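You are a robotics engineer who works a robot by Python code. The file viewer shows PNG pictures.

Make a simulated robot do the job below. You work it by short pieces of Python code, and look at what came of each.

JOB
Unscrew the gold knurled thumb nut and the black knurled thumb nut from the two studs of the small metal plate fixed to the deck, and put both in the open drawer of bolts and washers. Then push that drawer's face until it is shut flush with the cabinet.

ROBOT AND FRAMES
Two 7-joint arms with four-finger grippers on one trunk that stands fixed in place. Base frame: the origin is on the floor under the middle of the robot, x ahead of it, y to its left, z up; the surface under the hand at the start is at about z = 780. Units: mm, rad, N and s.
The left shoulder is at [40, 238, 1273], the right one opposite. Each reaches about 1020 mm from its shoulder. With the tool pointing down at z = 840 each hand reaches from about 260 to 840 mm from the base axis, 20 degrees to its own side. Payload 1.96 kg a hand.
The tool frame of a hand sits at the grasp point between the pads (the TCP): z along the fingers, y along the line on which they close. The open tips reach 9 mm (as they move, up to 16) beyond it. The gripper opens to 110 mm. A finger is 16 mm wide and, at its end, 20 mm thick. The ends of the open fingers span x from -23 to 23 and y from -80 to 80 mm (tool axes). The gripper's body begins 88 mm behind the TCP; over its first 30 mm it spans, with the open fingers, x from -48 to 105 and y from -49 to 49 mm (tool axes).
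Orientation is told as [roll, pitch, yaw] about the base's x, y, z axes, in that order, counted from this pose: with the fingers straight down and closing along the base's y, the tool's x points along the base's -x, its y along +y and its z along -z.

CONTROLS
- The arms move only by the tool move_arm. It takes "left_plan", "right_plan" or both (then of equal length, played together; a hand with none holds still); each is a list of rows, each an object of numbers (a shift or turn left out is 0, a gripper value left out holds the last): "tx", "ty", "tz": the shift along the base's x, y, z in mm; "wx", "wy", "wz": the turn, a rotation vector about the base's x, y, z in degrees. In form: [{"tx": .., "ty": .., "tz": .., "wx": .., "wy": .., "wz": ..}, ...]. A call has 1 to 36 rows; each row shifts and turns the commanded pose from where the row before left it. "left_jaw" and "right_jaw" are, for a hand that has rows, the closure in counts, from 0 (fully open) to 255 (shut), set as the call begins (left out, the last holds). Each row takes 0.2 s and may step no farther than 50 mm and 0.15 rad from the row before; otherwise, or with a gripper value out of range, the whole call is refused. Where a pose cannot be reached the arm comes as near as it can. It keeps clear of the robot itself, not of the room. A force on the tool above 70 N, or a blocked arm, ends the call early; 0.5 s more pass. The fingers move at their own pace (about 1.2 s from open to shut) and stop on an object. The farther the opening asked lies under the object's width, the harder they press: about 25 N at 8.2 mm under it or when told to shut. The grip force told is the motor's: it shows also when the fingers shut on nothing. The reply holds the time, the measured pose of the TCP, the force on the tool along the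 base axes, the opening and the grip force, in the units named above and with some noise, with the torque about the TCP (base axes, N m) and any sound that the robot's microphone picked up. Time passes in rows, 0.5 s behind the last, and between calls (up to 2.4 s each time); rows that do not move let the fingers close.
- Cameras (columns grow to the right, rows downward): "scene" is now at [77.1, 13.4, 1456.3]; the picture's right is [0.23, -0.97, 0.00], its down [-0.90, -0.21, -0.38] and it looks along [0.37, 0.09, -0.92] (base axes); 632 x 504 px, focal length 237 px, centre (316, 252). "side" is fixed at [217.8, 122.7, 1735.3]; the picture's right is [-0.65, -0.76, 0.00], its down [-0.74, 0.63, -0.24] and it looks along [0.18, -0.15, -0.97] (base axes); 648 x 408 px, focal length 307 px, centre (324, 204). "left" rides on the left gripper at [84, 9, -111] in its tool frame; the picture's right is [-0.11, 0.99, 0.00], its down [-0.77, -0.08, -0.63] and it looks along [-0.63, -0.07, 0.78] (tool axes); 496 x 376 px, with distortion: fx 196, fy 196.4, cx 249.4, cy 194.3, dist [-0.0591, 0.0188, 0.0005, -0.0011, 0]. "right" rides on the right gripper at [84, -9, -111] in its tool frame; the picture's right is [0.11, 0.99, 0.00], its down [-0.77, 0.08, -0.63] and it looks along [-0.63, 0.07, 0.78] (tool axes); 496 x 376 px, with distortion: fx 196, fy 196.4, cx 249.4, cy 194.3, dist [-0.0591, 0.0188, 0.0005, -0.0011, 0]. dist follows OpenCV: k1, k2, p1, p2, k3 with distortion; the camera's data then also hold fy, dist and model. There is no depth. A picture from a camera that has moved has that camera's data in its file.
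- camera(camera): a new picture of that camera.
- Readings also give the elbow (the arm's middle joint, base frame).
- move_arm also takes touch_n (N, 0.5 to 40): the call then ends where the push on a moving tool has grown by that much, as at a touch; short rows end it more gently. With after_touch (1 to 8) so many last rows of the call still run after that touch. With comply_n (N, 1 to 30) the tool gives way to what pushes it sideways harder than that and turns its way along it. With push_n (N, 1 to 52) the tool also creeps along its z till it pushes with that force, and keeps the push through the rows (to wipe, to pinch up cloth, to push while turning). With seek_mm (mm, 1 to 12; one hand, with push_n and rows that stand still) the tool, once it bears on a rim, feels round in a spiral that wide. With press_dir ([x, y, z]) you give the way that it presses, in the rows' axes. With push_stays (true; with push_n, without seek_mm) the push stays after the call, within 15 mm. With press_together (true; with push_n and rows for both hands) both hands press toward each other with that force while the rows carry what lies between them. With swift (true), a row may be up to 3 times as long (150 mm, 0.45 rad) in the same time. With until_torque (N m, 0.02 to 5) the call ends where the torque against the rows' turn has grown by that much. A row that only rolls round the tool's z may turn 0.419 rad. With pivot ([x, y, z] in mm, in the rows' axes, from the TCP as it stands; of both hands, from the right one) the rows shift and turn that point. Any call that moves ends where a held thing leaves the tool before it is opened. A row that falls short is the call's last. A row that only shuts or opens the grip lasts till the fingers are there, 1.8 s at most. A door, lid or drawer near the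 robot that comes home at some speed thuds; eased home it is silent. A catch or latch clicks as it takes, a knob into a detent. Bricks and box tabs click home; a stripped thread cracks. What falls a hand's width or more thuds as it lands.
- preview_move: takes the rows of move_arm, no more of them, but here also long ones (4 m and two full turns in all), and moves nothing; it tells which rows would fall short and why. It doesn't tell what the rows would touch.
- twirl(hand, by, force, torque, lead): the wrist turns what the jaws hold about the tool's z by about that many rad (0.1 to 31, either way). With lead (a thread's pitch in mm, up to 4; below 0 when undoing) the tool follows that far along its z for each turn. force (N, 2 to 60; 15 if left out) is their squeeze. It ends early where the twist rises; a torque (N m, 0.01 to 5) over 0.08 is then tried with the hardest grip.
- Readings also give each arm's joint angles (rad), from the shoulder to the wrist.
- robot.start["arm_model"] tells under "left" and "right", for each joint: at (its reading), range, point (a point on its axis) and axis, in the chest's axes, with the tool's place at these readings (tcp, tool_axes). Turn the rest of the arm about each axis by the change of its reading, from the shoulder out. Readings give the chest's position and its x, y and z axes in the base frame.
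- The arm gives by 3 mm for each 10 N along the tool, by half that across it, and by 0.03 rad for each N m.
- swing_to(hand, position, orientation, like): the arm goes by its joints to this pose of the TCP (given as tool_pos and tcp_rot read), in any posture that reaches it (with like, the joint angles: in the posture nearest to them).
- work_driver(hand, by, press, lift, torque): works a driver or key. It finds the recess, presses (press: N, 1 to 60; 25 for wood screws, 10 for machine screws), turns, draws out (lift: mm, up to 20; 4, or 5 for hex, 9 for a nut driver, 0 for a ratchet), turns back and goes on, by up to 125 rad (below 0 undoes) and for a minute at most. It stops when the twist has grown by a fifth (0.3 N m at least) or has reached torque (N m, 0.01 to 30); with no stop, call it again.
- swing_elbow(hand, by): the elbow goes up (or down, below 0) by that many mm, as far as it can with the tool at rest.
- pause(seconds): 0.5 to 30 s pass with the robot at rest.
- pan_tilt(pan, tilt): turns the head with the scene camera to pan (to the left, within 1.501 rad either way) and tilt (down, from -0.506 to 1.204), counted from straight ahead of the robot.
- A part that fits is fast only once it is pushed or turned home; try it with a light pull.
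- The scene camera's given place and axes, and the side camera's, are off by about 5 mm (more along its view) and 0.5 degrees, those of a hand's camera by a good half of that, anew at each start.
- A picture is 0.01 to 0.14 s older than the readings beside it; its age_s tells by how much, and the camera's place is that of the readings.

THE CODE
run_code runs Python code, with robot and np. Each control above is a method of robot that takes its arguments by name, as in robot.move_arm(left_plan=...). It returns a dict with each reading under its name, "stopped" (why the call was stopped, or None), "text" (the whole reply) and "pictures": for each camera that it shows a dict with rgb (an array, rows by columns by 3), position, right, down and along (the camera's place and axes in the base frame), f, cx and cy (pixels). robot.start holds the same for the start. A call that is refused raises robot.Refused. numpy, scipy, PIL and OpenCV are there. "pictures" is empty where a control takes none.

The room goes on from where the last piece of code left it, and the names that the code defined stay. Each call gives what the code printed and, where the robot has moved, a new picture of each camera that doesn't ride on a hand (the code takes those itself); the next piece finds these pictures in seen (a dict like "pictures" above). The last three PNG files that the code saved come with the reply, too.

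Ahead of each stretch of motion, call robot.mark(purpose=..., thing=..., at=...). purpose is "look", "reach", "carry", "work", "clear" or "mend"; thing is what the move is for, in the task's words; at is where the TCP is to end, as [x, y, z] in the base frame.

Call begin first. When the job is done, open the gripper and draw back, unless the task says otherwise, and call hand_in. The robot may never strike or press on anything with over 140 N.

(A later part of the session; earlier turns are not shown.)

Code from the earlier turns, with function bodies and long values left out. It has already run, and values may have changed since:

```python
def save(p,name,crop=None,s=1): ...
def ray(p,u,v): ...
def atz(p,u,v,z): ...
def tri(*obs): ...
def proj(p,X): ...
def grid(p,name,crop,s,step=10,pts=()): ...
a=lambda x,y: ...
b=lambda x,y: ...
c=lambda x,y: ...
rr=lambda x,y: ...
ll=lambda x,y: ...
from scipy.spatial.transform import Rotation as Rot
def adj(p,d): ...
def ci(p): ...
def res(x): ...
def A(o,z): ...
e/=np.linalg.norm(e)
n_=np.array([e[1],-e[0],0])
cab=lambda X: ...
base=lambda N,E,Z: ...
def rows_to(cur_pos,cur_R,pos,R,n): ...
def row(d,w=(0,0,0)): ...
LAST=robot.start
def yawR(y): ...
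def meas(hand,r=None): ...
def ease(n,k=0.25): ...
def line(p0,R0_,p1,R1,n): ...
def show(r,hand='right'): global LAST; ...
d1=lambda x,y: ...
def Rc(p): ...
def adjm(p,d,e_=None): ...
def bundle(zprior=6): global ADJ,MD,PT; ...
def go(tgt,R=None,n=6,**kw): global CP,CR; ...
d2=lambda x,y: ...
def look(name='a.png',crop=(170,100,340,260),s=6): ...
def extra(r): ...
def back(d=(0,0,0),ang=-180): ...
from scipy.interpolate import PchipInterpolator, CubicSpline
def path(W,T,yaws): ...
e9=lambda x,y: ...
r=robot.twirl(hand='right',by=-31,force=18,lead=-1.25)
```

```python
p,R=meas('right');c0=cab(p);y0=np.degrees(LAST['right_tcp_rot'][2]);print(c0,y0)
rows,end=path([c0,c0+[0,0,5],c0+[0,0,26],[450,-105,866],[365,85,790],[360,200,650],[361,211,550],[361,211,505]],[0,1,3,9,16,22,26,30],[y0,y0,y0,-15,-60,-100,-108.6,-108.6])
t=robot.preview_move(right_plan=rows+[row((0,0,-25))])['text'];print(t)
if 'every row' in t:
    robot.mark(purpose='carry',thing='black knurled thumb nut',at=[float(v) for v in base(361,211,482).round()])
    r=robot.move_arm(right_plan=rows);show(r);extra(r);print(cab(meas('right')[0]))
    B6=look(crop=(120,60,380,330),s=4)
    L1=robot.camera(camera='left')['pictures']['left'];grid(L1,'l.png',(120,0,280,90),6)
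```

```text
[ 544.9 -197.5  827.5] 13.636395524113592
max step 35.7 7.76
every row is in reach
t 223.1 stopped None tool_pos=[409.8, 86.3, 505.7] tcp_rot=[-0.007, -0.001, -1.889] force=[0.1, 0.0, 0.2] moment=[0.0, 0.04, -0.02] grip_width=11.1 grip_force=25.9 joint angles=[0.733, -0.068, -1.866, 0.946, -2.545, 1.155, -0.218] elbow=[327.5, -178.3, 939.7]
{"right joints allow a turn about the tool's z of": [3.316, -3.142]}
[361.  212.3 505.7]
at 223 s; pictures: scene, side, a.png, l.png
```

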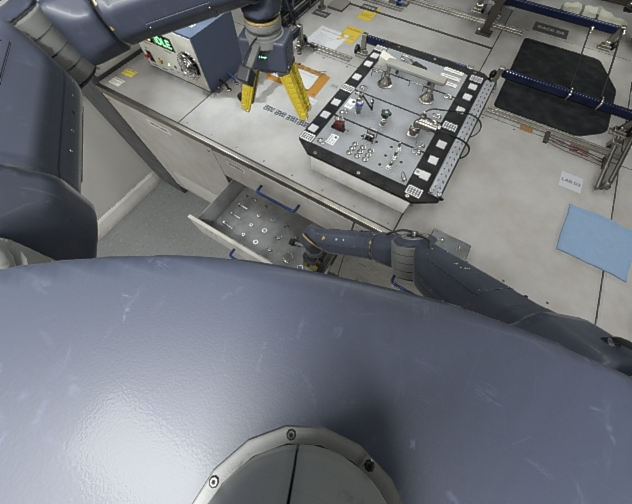

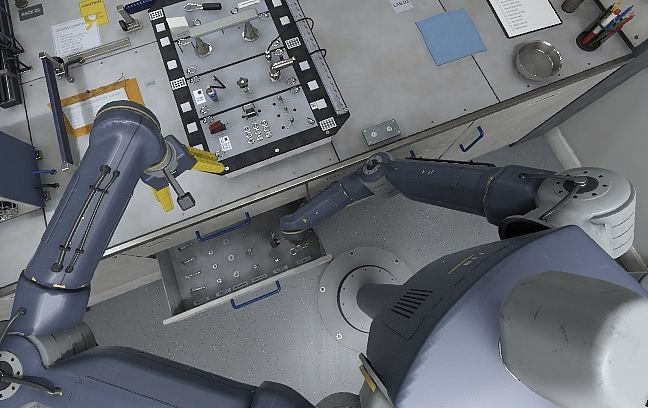

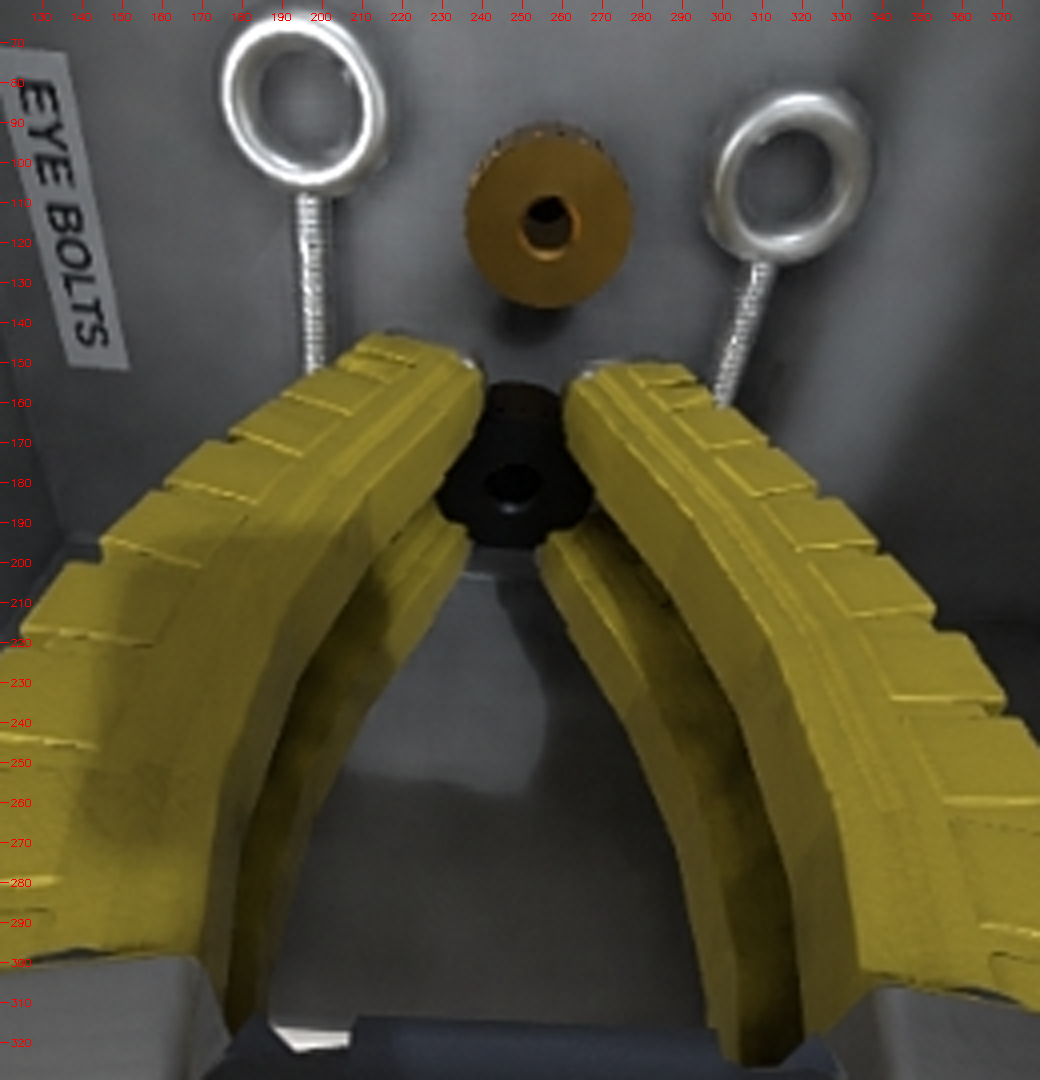

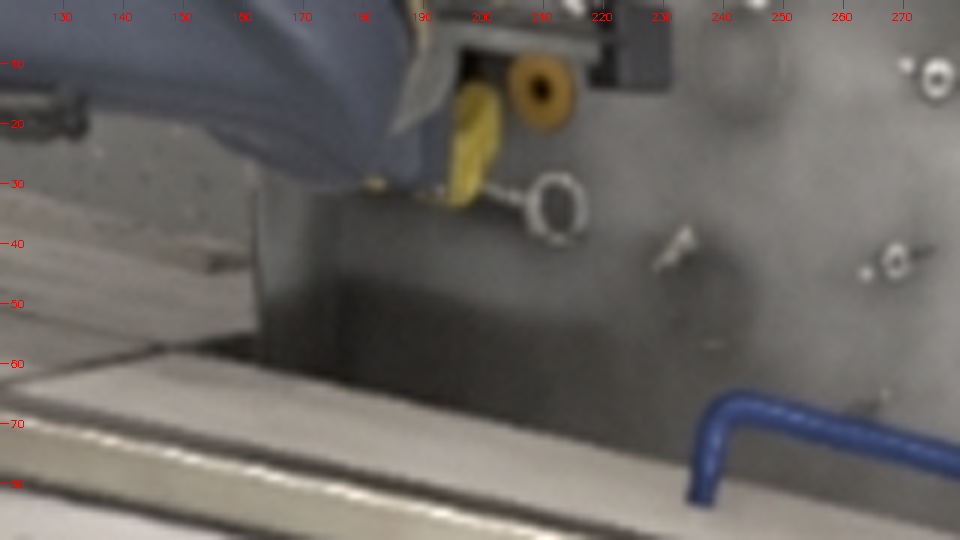

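```python
r=robot.move_arm(right_plan=[row((0,0,-4.5))]*4+[row((0,0,-2))]*6,touch_n=2.5);show(r);extra(r)
B7=look(crop=(120,60,380,330),s=4)
```

```text
t 225.2 stopped stopped in row 8 (right hand): the force on the tool changed by as much as was asked; the commanded pose now lies on the row's line, as far along as the tool got tool_pos=[411.1, 84.9, 481.3] tcp_rot=[-0.007, -0.001, -1.889] force=[0.3, -0.5, 1.2] moment=[0.01, -0.01, 0.0] grip_width=11.7 grip_force=25.3 joint angles=[0.691, -0.105, -1.854, 0.817, -2.515, 1.091, -0.272] elbow=[308.9, -160.0, 930.5]
{"right joints allow a turn about the tool's z of": [3.491, -2.967], 'stopped in row 8 (right hand)': "the force on the tool changed by as much as was asked; the commanded pose now lies on the row's line, as far along as the tool got"}
at 225 s; pictures: scene, side, a.png
```

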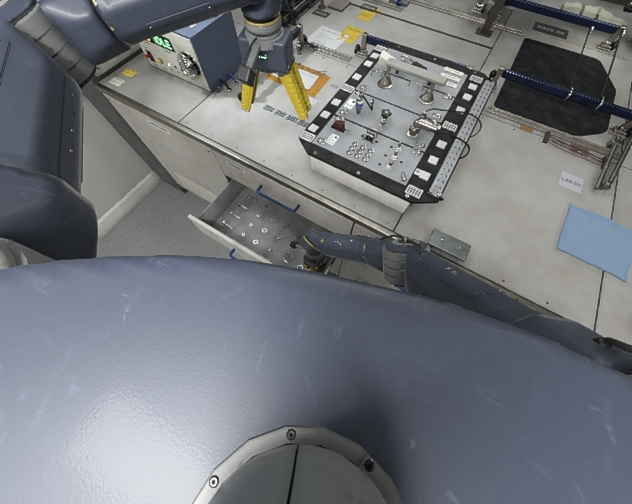

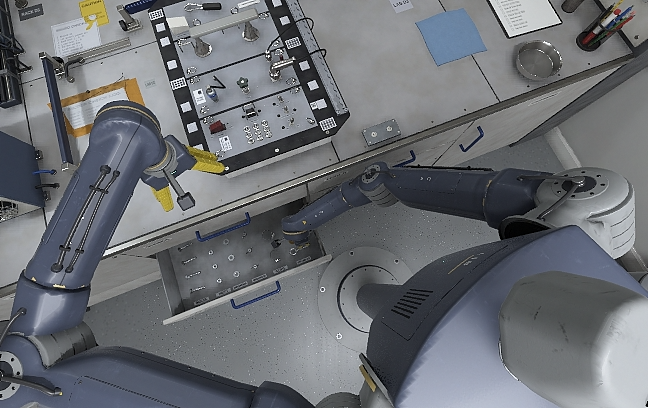

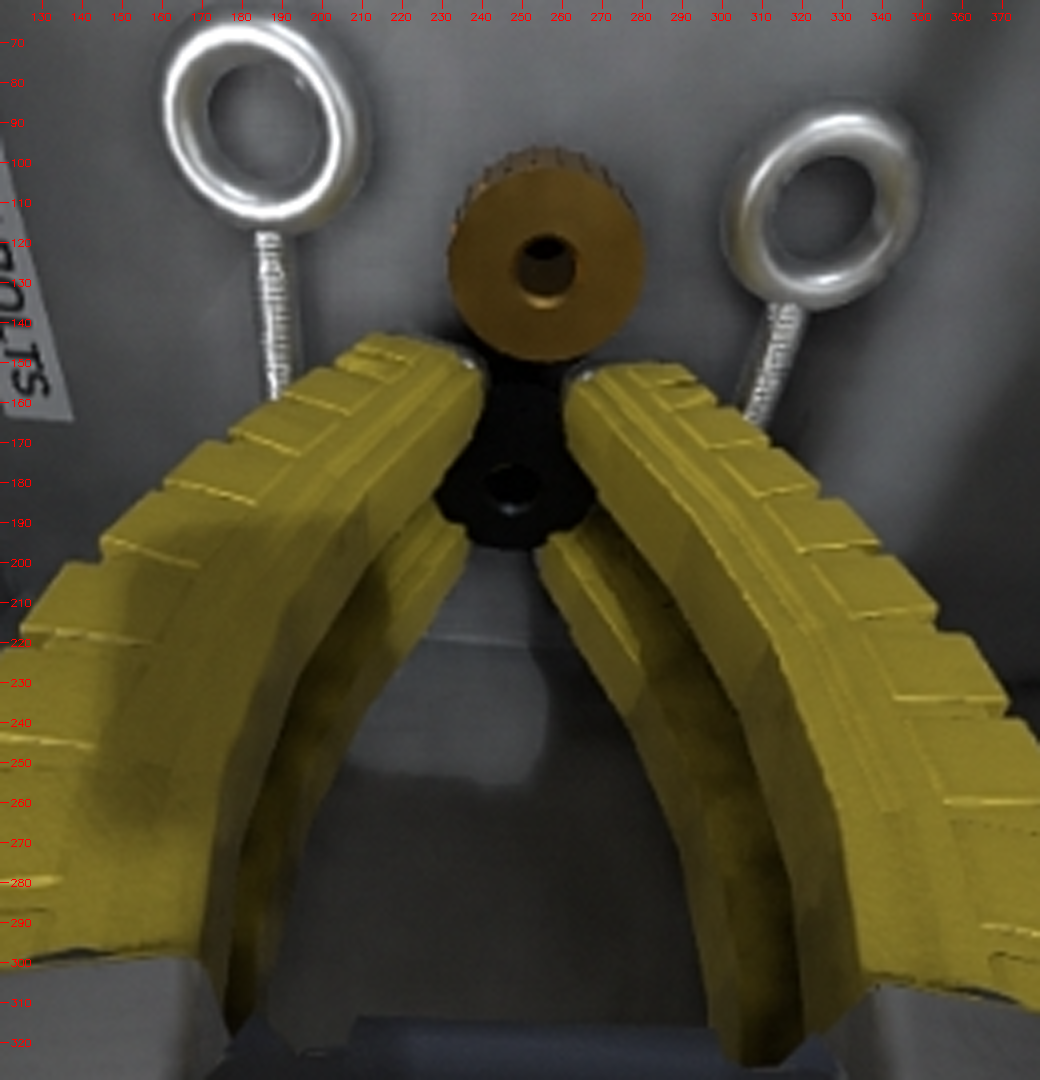

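```python
def ori(yaw,tilt): return Rot.from_rotvec(-e*np.radians(tilt))*yawR(yaw)
def path2(W,T,yaws,tilts):
    W=np.array(W,float);t=np.arange(T[-1]+1)
    B=np.array([base(*q) for q in PchipInterpolator(T,W)(t)])
    Rs=[ori(y,tl) for y,tl in zip(PchipInterpolator(T,yaws)(t),PchipInterpolator(T,tilts)(t))]
    ws=[np.degrees((Rs[i+1]*Rs[i].inv()).as_rotvec()) for i in range(len(t)-1)]
    print('max step',np.linalg.norm(np.diff(B,axis=0),axis=1).max().round(1),np.linalg.norm(ws,axis=1).max().round(2))
    return [row(B[i+1]-B[i],ws[i]) for i in range(len(t)-1)],B[-1]
print(ori(0,30).apply([0,0,-1]))
p,R=meas('right');c0=cab(p);y0=-108.3
for E in(200,260):
  for t0 in(0,15,30):
    rows,end=path2([c0,[360,212,630],[190,E,630],[190,E,555],[450,E,555]],[0,1,2,3,4],[y0]*5,[0,0,t0,t0,30])
    print(E,t0,robot.preview_move(right_plan=rows)['text'])
```

```text
[ 0.47399382 -0.15915356 -0.8660254 ]
max step 260.0 30.0
200 0 every row is in reach
max step 260.0 15.0
200 15 every row is in reach
max step 260.0 30.0
200 30 right hand would fall short: row 2, 3, 4 (row 2: the arm would meet the robot's body; short by 35.0 mm and 0.105 rad; another posture of the arm reaches the last pose)
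max step 260.0 30.0
260 0 every row is in reach
max step 260.0 15.0
260 15 right hand would fall short: row 3, 4 (row 3: the arm would meet the robot's body; short by 65.0 mm and 0.0 rad; another posture of the arm reaches the last pose)
max step 260.0 30.0
260 30 right hand would fall short: row 2, 3, 4 (row 2: the arm would meet the robot's body; short by 44.0 mm and 0.14 rad; another posture of the arm reaches the last pose)
at 225 s; pictures: scene, side
```

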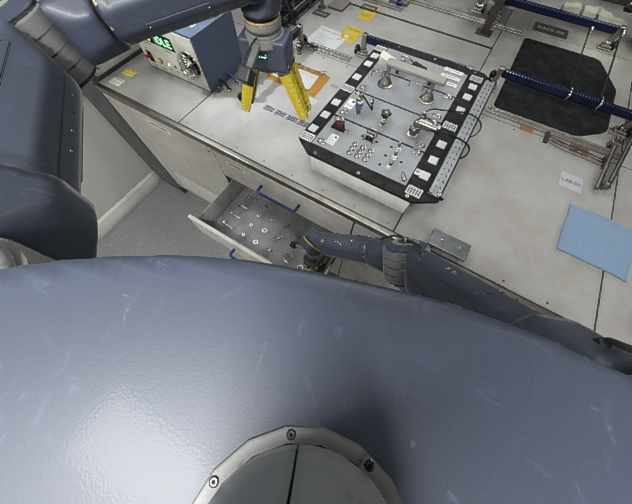

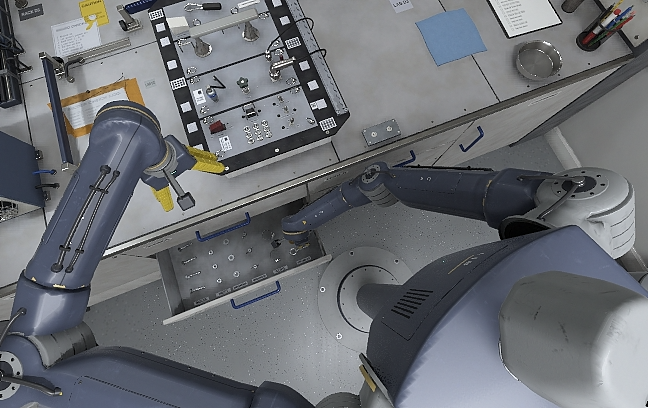

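```python
p,R=meas('right');c0=cab(p)
rows,end=path([c0,c0+[0,0,22],[361,212,565]],[0,2,5],[0,0,0])
robot.mark(purpose='clear',thing='black knurled thumb nut',at=[float(v) for v in end.round()])
r=robot.move_arm(right_plan=[row((0,0,0))],right_jaw=178);show(r)
r=robot.move_arm(right_plan=rows);show(r);extra(r)
q=look(crop=(120,20,380,260),s=4)
c0=cab(meas('right')[0]);l0=cab(meas('left')[0]);print(c0,l0)
rrows,rend=path2([c0,[360,210,590],[355,190,680],[338,60,815],[335,20,835]],[0,1,5,14,22],[0]*5,[0]*5)
lrows,lend=path2([l0,l0+[-14,12,-12],[290,545,860],[188,597,650],[180,600,570],[183,600,550]],[0,2,10,17,20,22],[0,-1,-11,-18.56,-18.56,-18.56],[0,1,16,32,35,35])
print(robot.preview_move(right_plan=rrows+[row((0,0,0))],left_plan=lrows+[row(n_*280)])['text'])
```

```text
max step 24.6 0.0
t 226.0 stopped None tool_pos=[411.1, 85.0, 481.3] tcp_rot=[-0.007, -0.001, -1.889] force=[-1.1, -0.2, -0.2] moment=[0.02, 0.01, 0.0] grip_width=34.3 grip_force=3.8 joint angles=[0.691, -0.105, -1.854, 0.817, -2.515, 1.091, -0.272] elbow=[308.9, -160.0, 930.5]
t 227.5 stopped None tool_pos=[408.9, 86.2, 564.5] tcp_rot=[-0.005, 0.0, -1.89] force=[0.2, 0.0, -0.5] moment=[-0.01, 0.0, 0.04] grip_width=34.3 grip_force=3.4 joint angles=[0.836, 0.002, -1.894, 1.206, -2.58, 1.286, -0.117] elbow=[359.8, -207.6, 969.5]
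{"right joints allow a turn about the tool's z of": [3.316, -3.316]}
[360.2 211.9 564.5] [ 475.8  385.2 1070.4]
max step 25.6 0.0
max step 45.1 2.98
every row is in reach
at 227 s; pictures: scene, side, a.png
```

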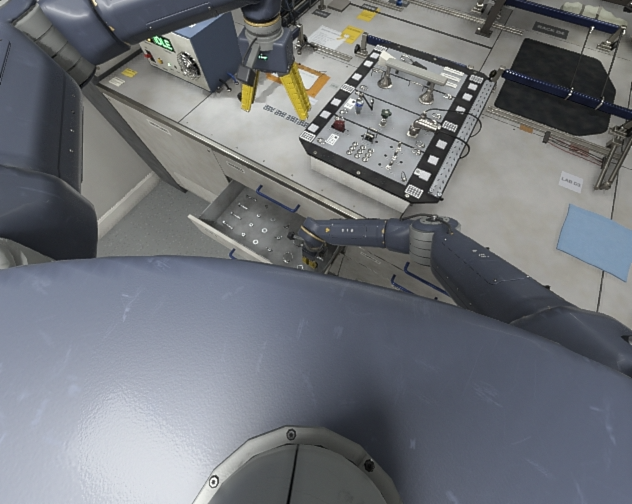

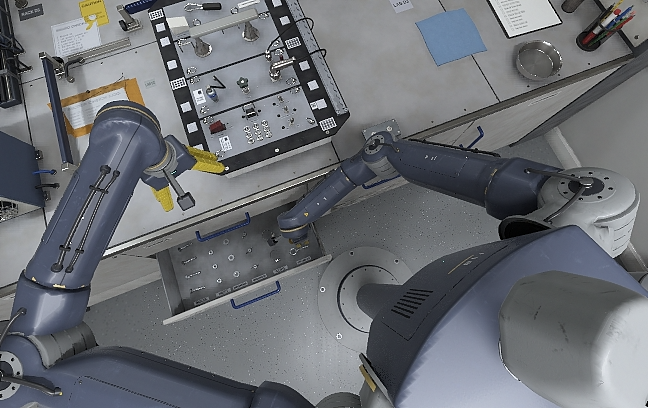

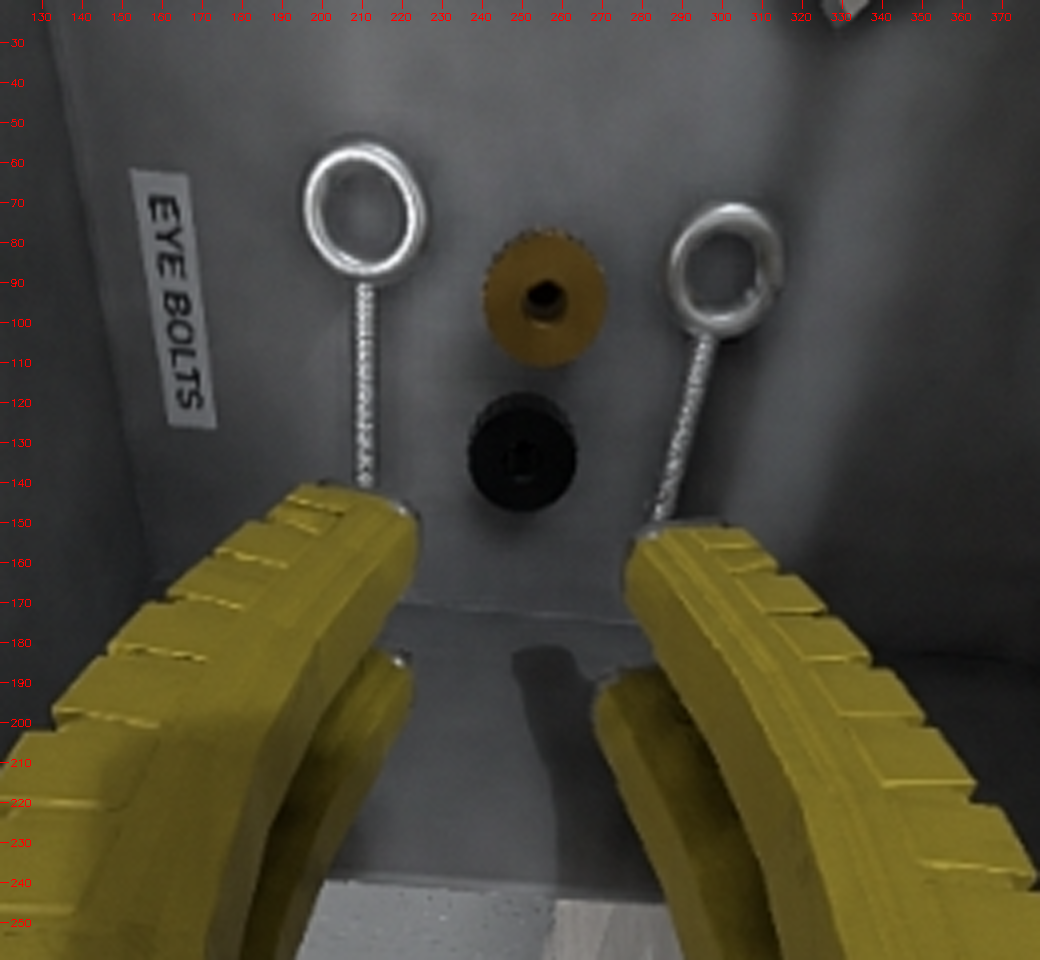

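```python
robot.mark(purpose='reach',thing="drawer's face",at=[float(v) for v in lend.round()])
r=robot.move_arm(right_plan=rrows,left_plan=lrows,left_jaw=250,right_jaw=0);show(r);show(r,'left');extra(r)
print(cab(meas('left')[0]),cab(r['left_elbow']))
L2=robot.camera(camera='left')['pictures']['left'];save(L2,'l.png',s=2)
Rr=robot.camera(camera='right')['pictures']['right'];save(Rr,'r.png',s=2)
```

```text
t 232.4 stopped None tool_pos=[323.3, -87.1, 836.7] tcp_rot=[-0.012, -0.002, -1.892] force=[-0.6, -0.1, 0.2] moment=[0.0, 0.04, 0.03] grip_width=109.3 grip_force=0.1 joint angles=[1.236, 0.475, -1.915, 2.321, -2.646, 1.714, 0.166] elbow=[423.3, -414.2, 1129.4]
t 232.4 stopped None tool_pos=[365.2, 512.1, 550.4] tcp_rot=[-0.003, -0.609, -0.321] force=[0.1, 0.5, -0.2] moment=[-0.01, 0.0, 0.02] grip_width=4.7 grip_force=5.2 joint angles=[-0.017, 1.031, -0.949, 1.368, 0.133, -0.068, 0.899] elbow=[53.9, 603.4, 1024.7]
{"right joints allow a turn about the tool's z of": [3.142, -3.84]}
[183.2 601.7 550.4] [-141.   589.2 1024.7]
at 232 s; pictures: scene, side, l.png, r.png
```

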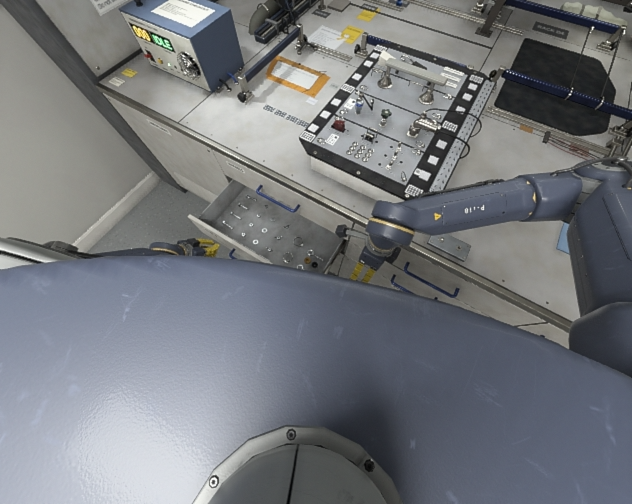

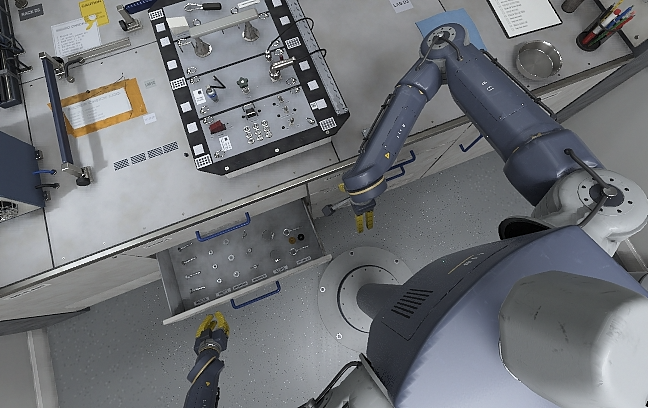

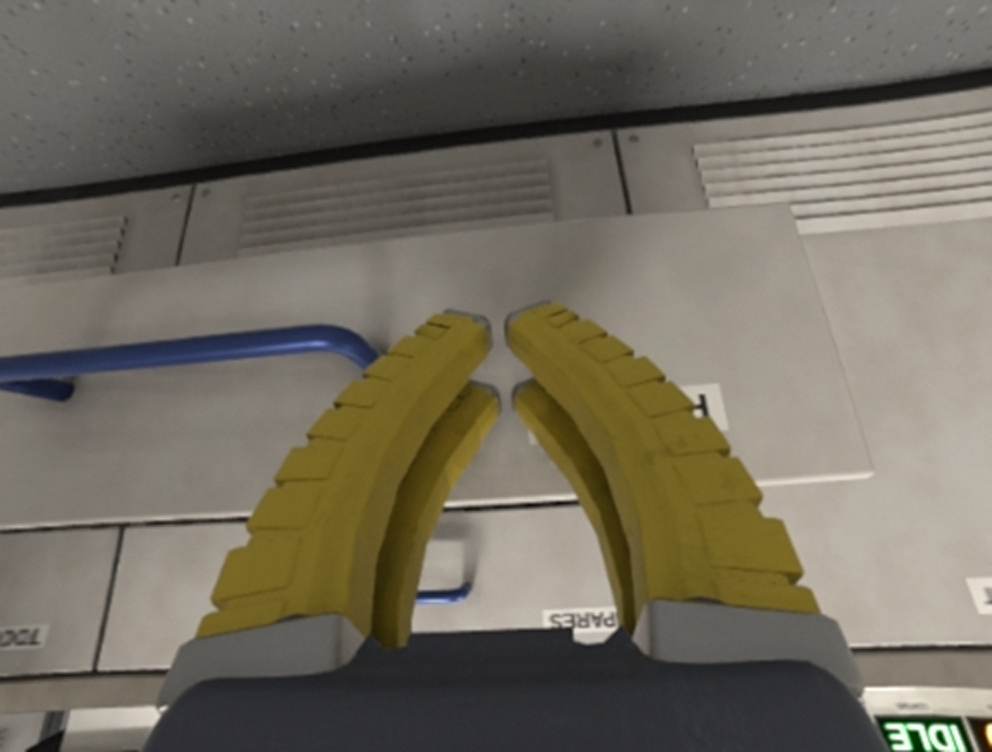

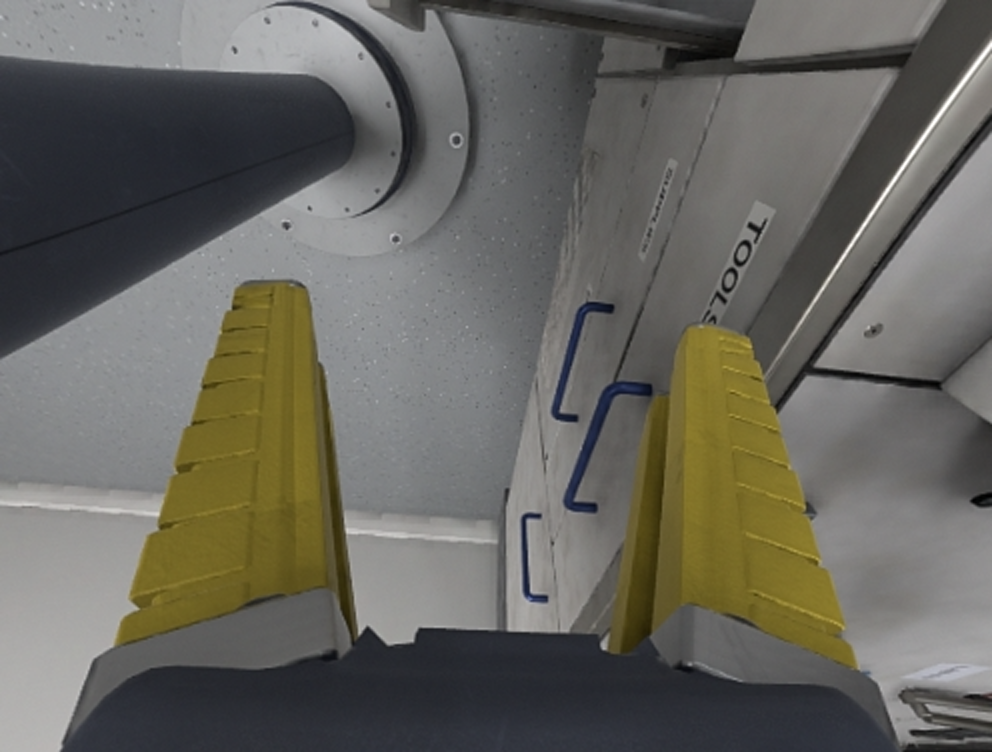

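```python
st=[5,5,5,5,6,8,11,14]+[16]*10+[12,8,5]
rows=[row(n_*s) for s in st]
t=robot.preview_move(left_plan=rows+[row(n_*40)])['text'];print(t)
if 'every row' in t:
    robot.mark(purpose='work',thing="drawer's face",at=[float(v) for v in base(453,601,550).round()])
    r=robot.move_arm(left_plan=rows);show(r,'left');extra(r)
    print(cab(meas('left')[0]),cab(r['left_elbow']),cab(r['left_force']))
    L3=robot.camera(camera='left')['pictures']['left'];save(L3,'l.png',s=2)
    Rr=robot.camera(camera='right')['pictures']['right'];grid(Rr,'r.png',(260,0,480,130),5,20)
```

```text
every row is in reach
t 236.9 stopped None tool_pos=[596.2, 433.3, 550.3] tcp_rot=[-0.001, -0.608, -0.325] force=[-2.1, 0.3, 0.4] moment=[-0.01, 0.04, -0.02] grip_width=0.0 grip_force=13.0 joint angles=[0.763, 0.747, -1.766, 0.97, 0.541, -0.037, 0.927] elbow=[276.3, 513.7, 1017.1]
{}
[427.3 600.5 550.3] [  98.4  574.9 1017.1] [-2.1 -0.4  0.4]
at 237 s; pictures: scene, side, l.png, r.png
```

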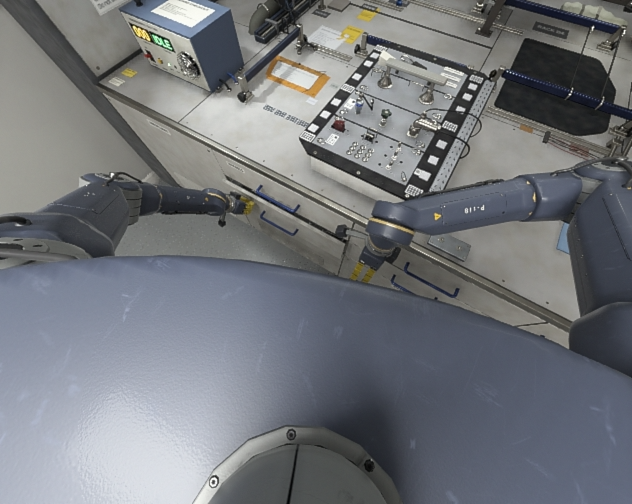

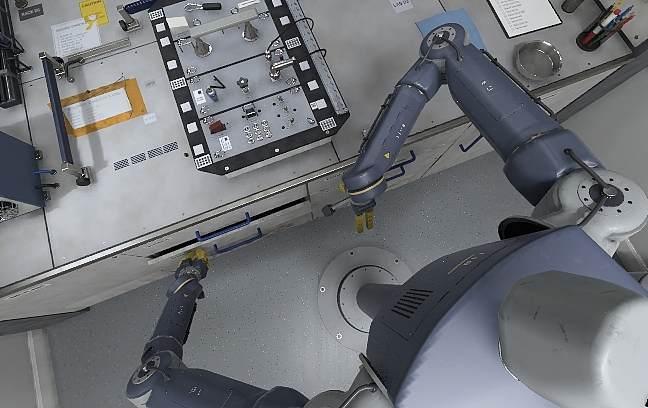

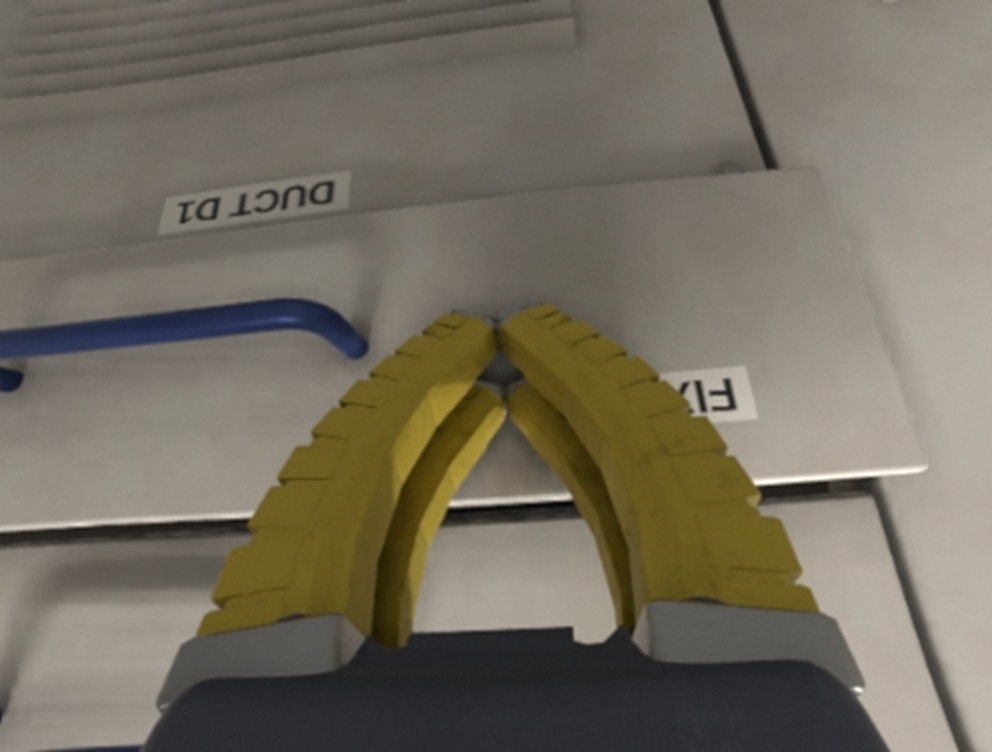

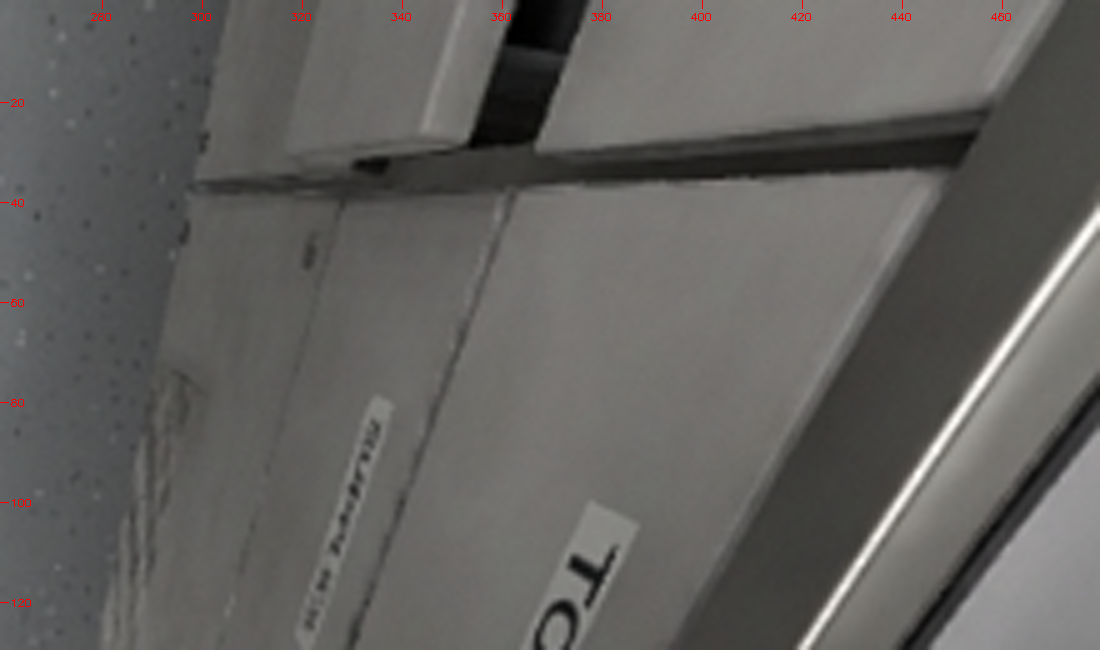

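```python
robot.mark(purpose='work',thing="drawer's face",at=[float(v) for v in base(461,601,550).round()])
r=robot.move_arm(left_plan=[row(n_*4)]*6+[row(n_*2)]*12,touch_n=12);show(r,'left');extra(r)
print(cab(meas('left')[0]),cab(r['left_force']))
L4=robot.camera(camera='left')['pictures']['left'];save(L4,'l.png',s=2)
Rr=robot.camera(camera='right')['pictures']['right'];grid(Rr,'r.png',(260,0,480,130),5,20)
```

```text
t 238.8 stopped stopped in row 9 (left hand): the held thing left the tool; the commanded pose is now the measured one tool_pos=[622.9, 423.6, 550.8] tcp_rot=[0.0, -0.613, -0.323] force=[-2.0, 0.9, -0.3] moment=[0.01, 0.02, 0.04] grip_width=3.3 grip_force=6.4 joint angles=[0.833, 0.679, -1.89, 0.878, 0.585, 0.017, 0.96] elbow=[303.0, 491.4, 1020.0]
{'heard': 'click'}
[455.7 599.8 550.8] [-2.2  0.2 -0.3]
at 239 s; pictures: scene, side, l.png, r.png
```

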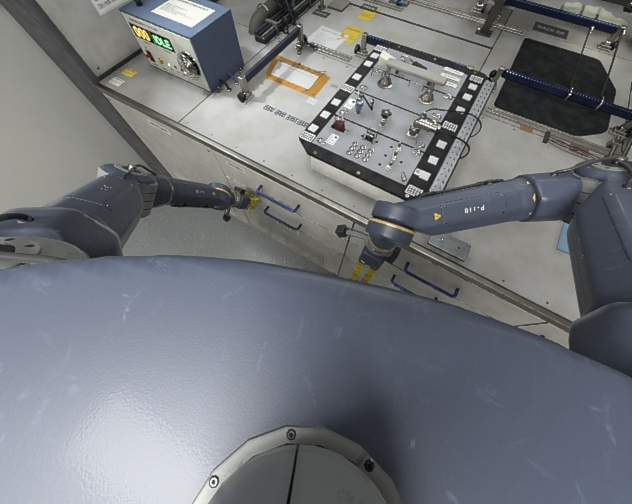

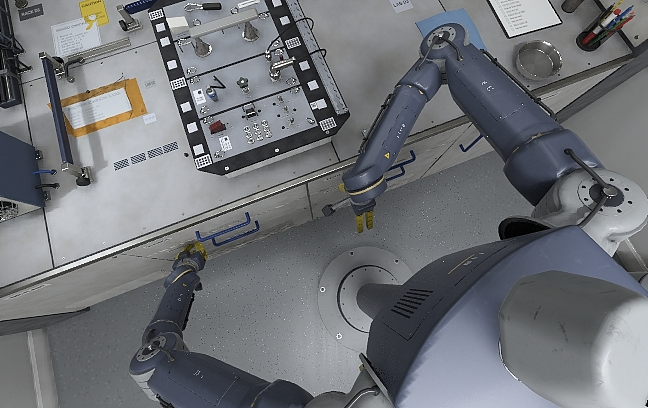

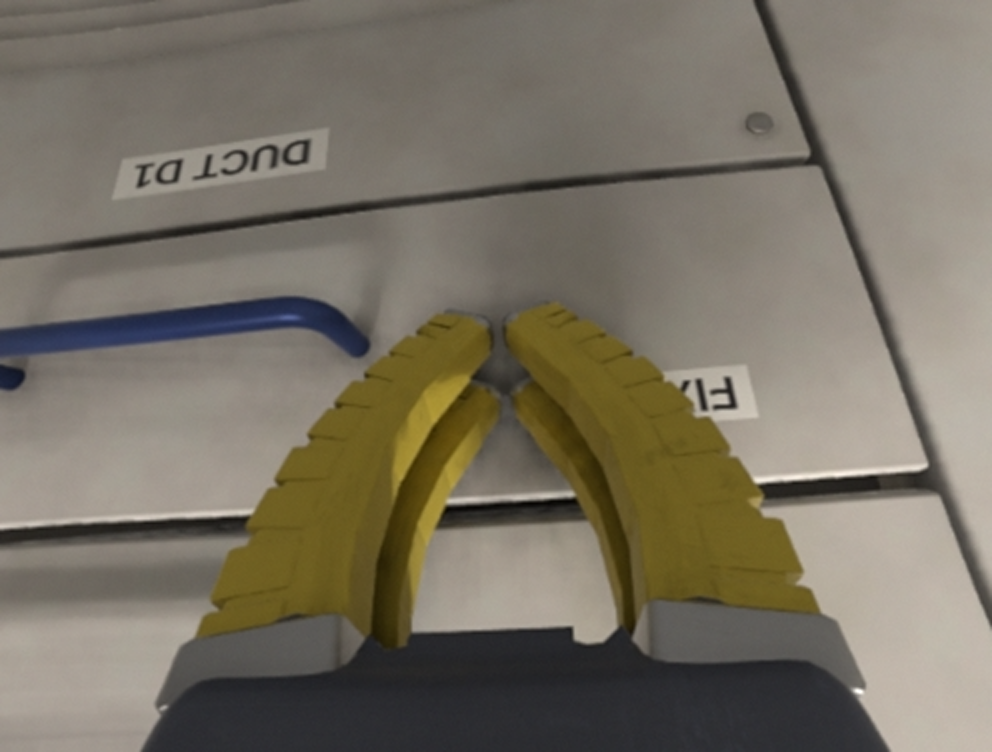

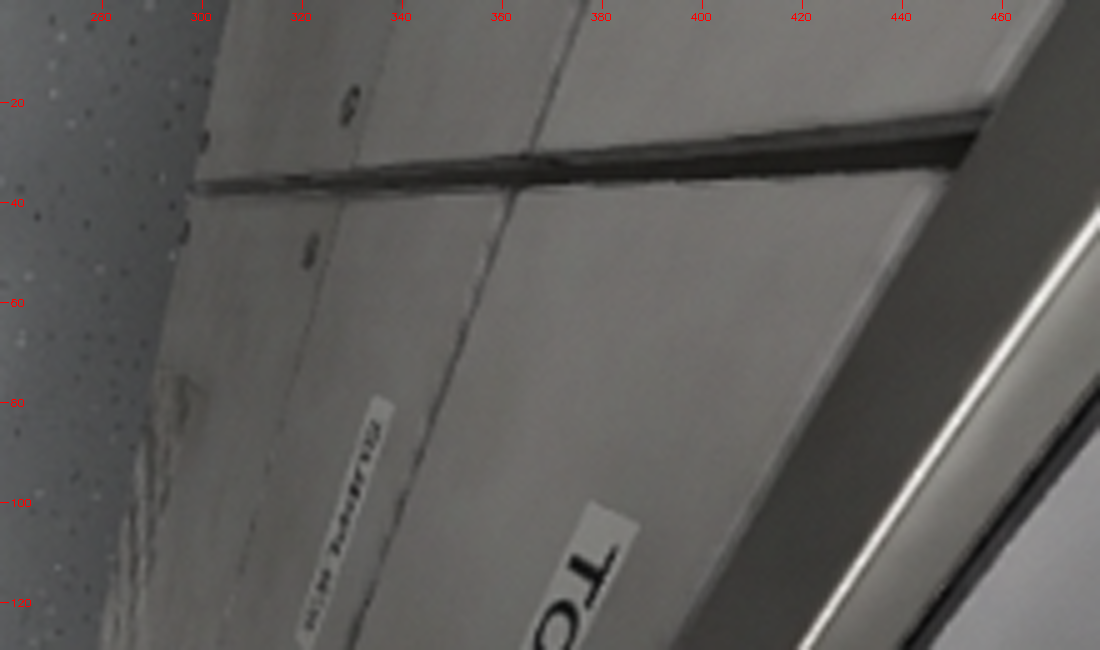

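```python
r=robot.move_arm(left_plan=[row(n_*1)]*7,touch_n=7);show(r,'left');extra(r)
print(cab(meas('left')[0]),cab(r['left_force']))
L5=robot.camera(camera='left')['pictures']['left'];save(L5,'l.png',s=2)
Rr2=robot.camera(camera='right')['pictures']['right'];grid(Rr2,'r.png',(260,0,480,130),5,20)
```

```text
t 240.6 stopped stopped in row 6 (left hand): the force on the tool changed by as much as was asked; the commanded pose now lies on the row's line, as far along as the tool got tool_pos=[623.1, 423.8, 550.3] tcp_rot=[0.002, -0.613, -0.324] force=[-2.1, 1.3, -0.2] moment=[0.03, -0.02, -0.02] grip_width=1.8 grip_force=6.6 joint angles=[0.831, 0.677, -1.892, 0.874, 0.586, 0.019, 0.958] elbow=[301.4, 491.1, 1020.5]
{}
[455.8 600.1 550.3] [-2.4  0.6 -0.2]
at 241 s; pictures: scene, side, l.png, r.png
```

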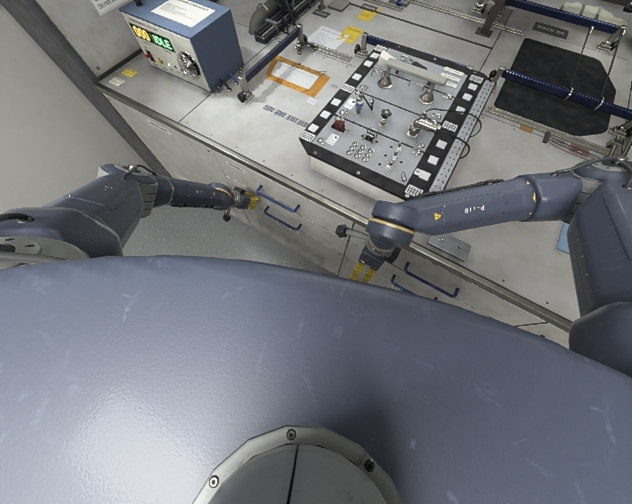

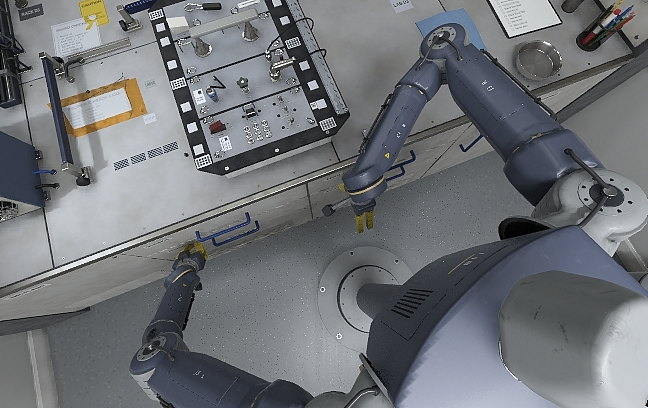

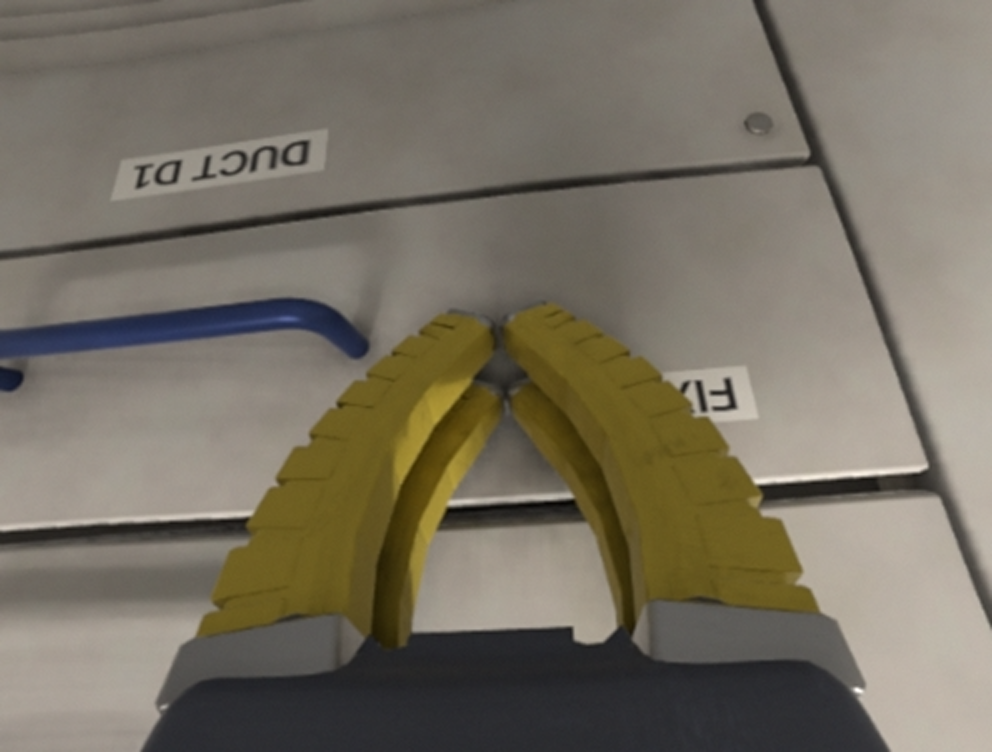

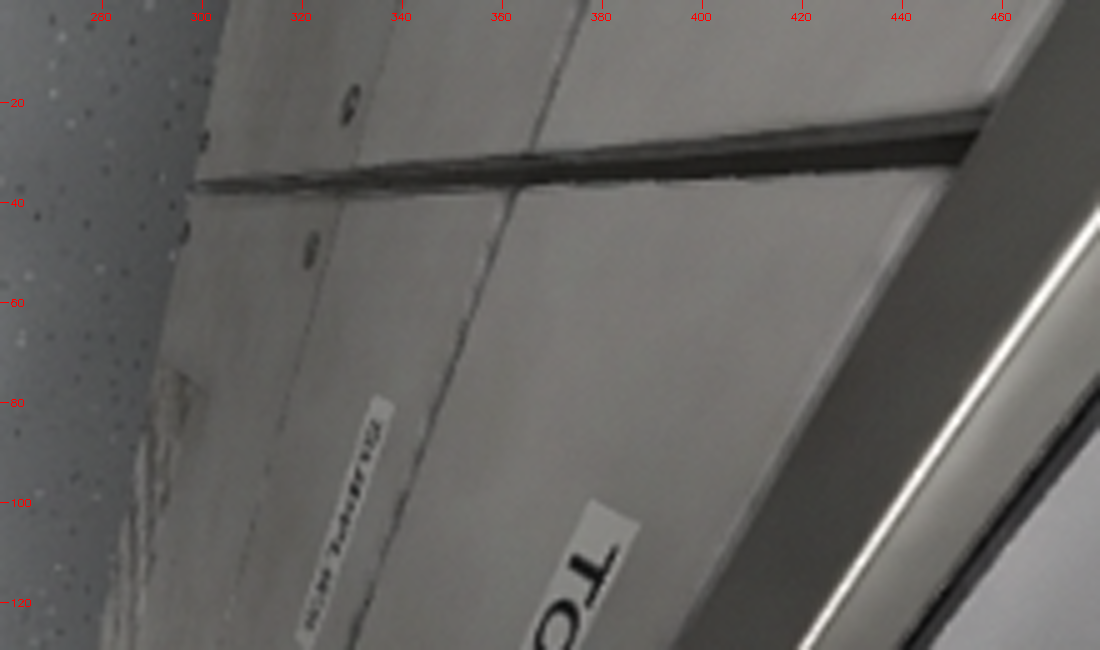

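```python
l0=cab(meas('left')[0])
rows,end=path([l0,l0+[-12,0,2],l0+[-70,0,25],l0+[-160,0,95],l0+[-170,0,105]],[0,1,3,7,8],[0]*5)
robot.mark(purpose='clear',thing="drawer's face",at=[float(v) for v in end.round()])
r=robot.move_arm(left_plan=rows,left_jaw=0);show(r,'left');extra(r)
L6=robot.camera(camera='left')['pictures']['left'];save(L6,'l.png',s=2)
Rr3=robot.camera(camera='right')['pictures']['right'];grid(Rr3,'r.png',(260,0,480,130),5,20)
S=robot.camera(camera='side')['pictures']['side'];grid(S,'s.png',(120,80,440,300),4,20)
```

```text
max step 34.4 0.0
t 242.6 stopped None tool_pos=[462.7, 480.4, 656.1] tcp_rot=[-0.002, -0.613, -0.323] force=[0.8, -0.7, -0.3] moment=[0.01, 0.01, -0.01] grip_width=109.8 grip_force=0.1 joint angles=[0.436, 1.175, -1.337, 1.614, 0.38, -0.304, 1.011] elbow=[129.4, 635.5, 1095.7]
{}
at 243 s; pictures: scene, side, l.png, r.png, s.png
```

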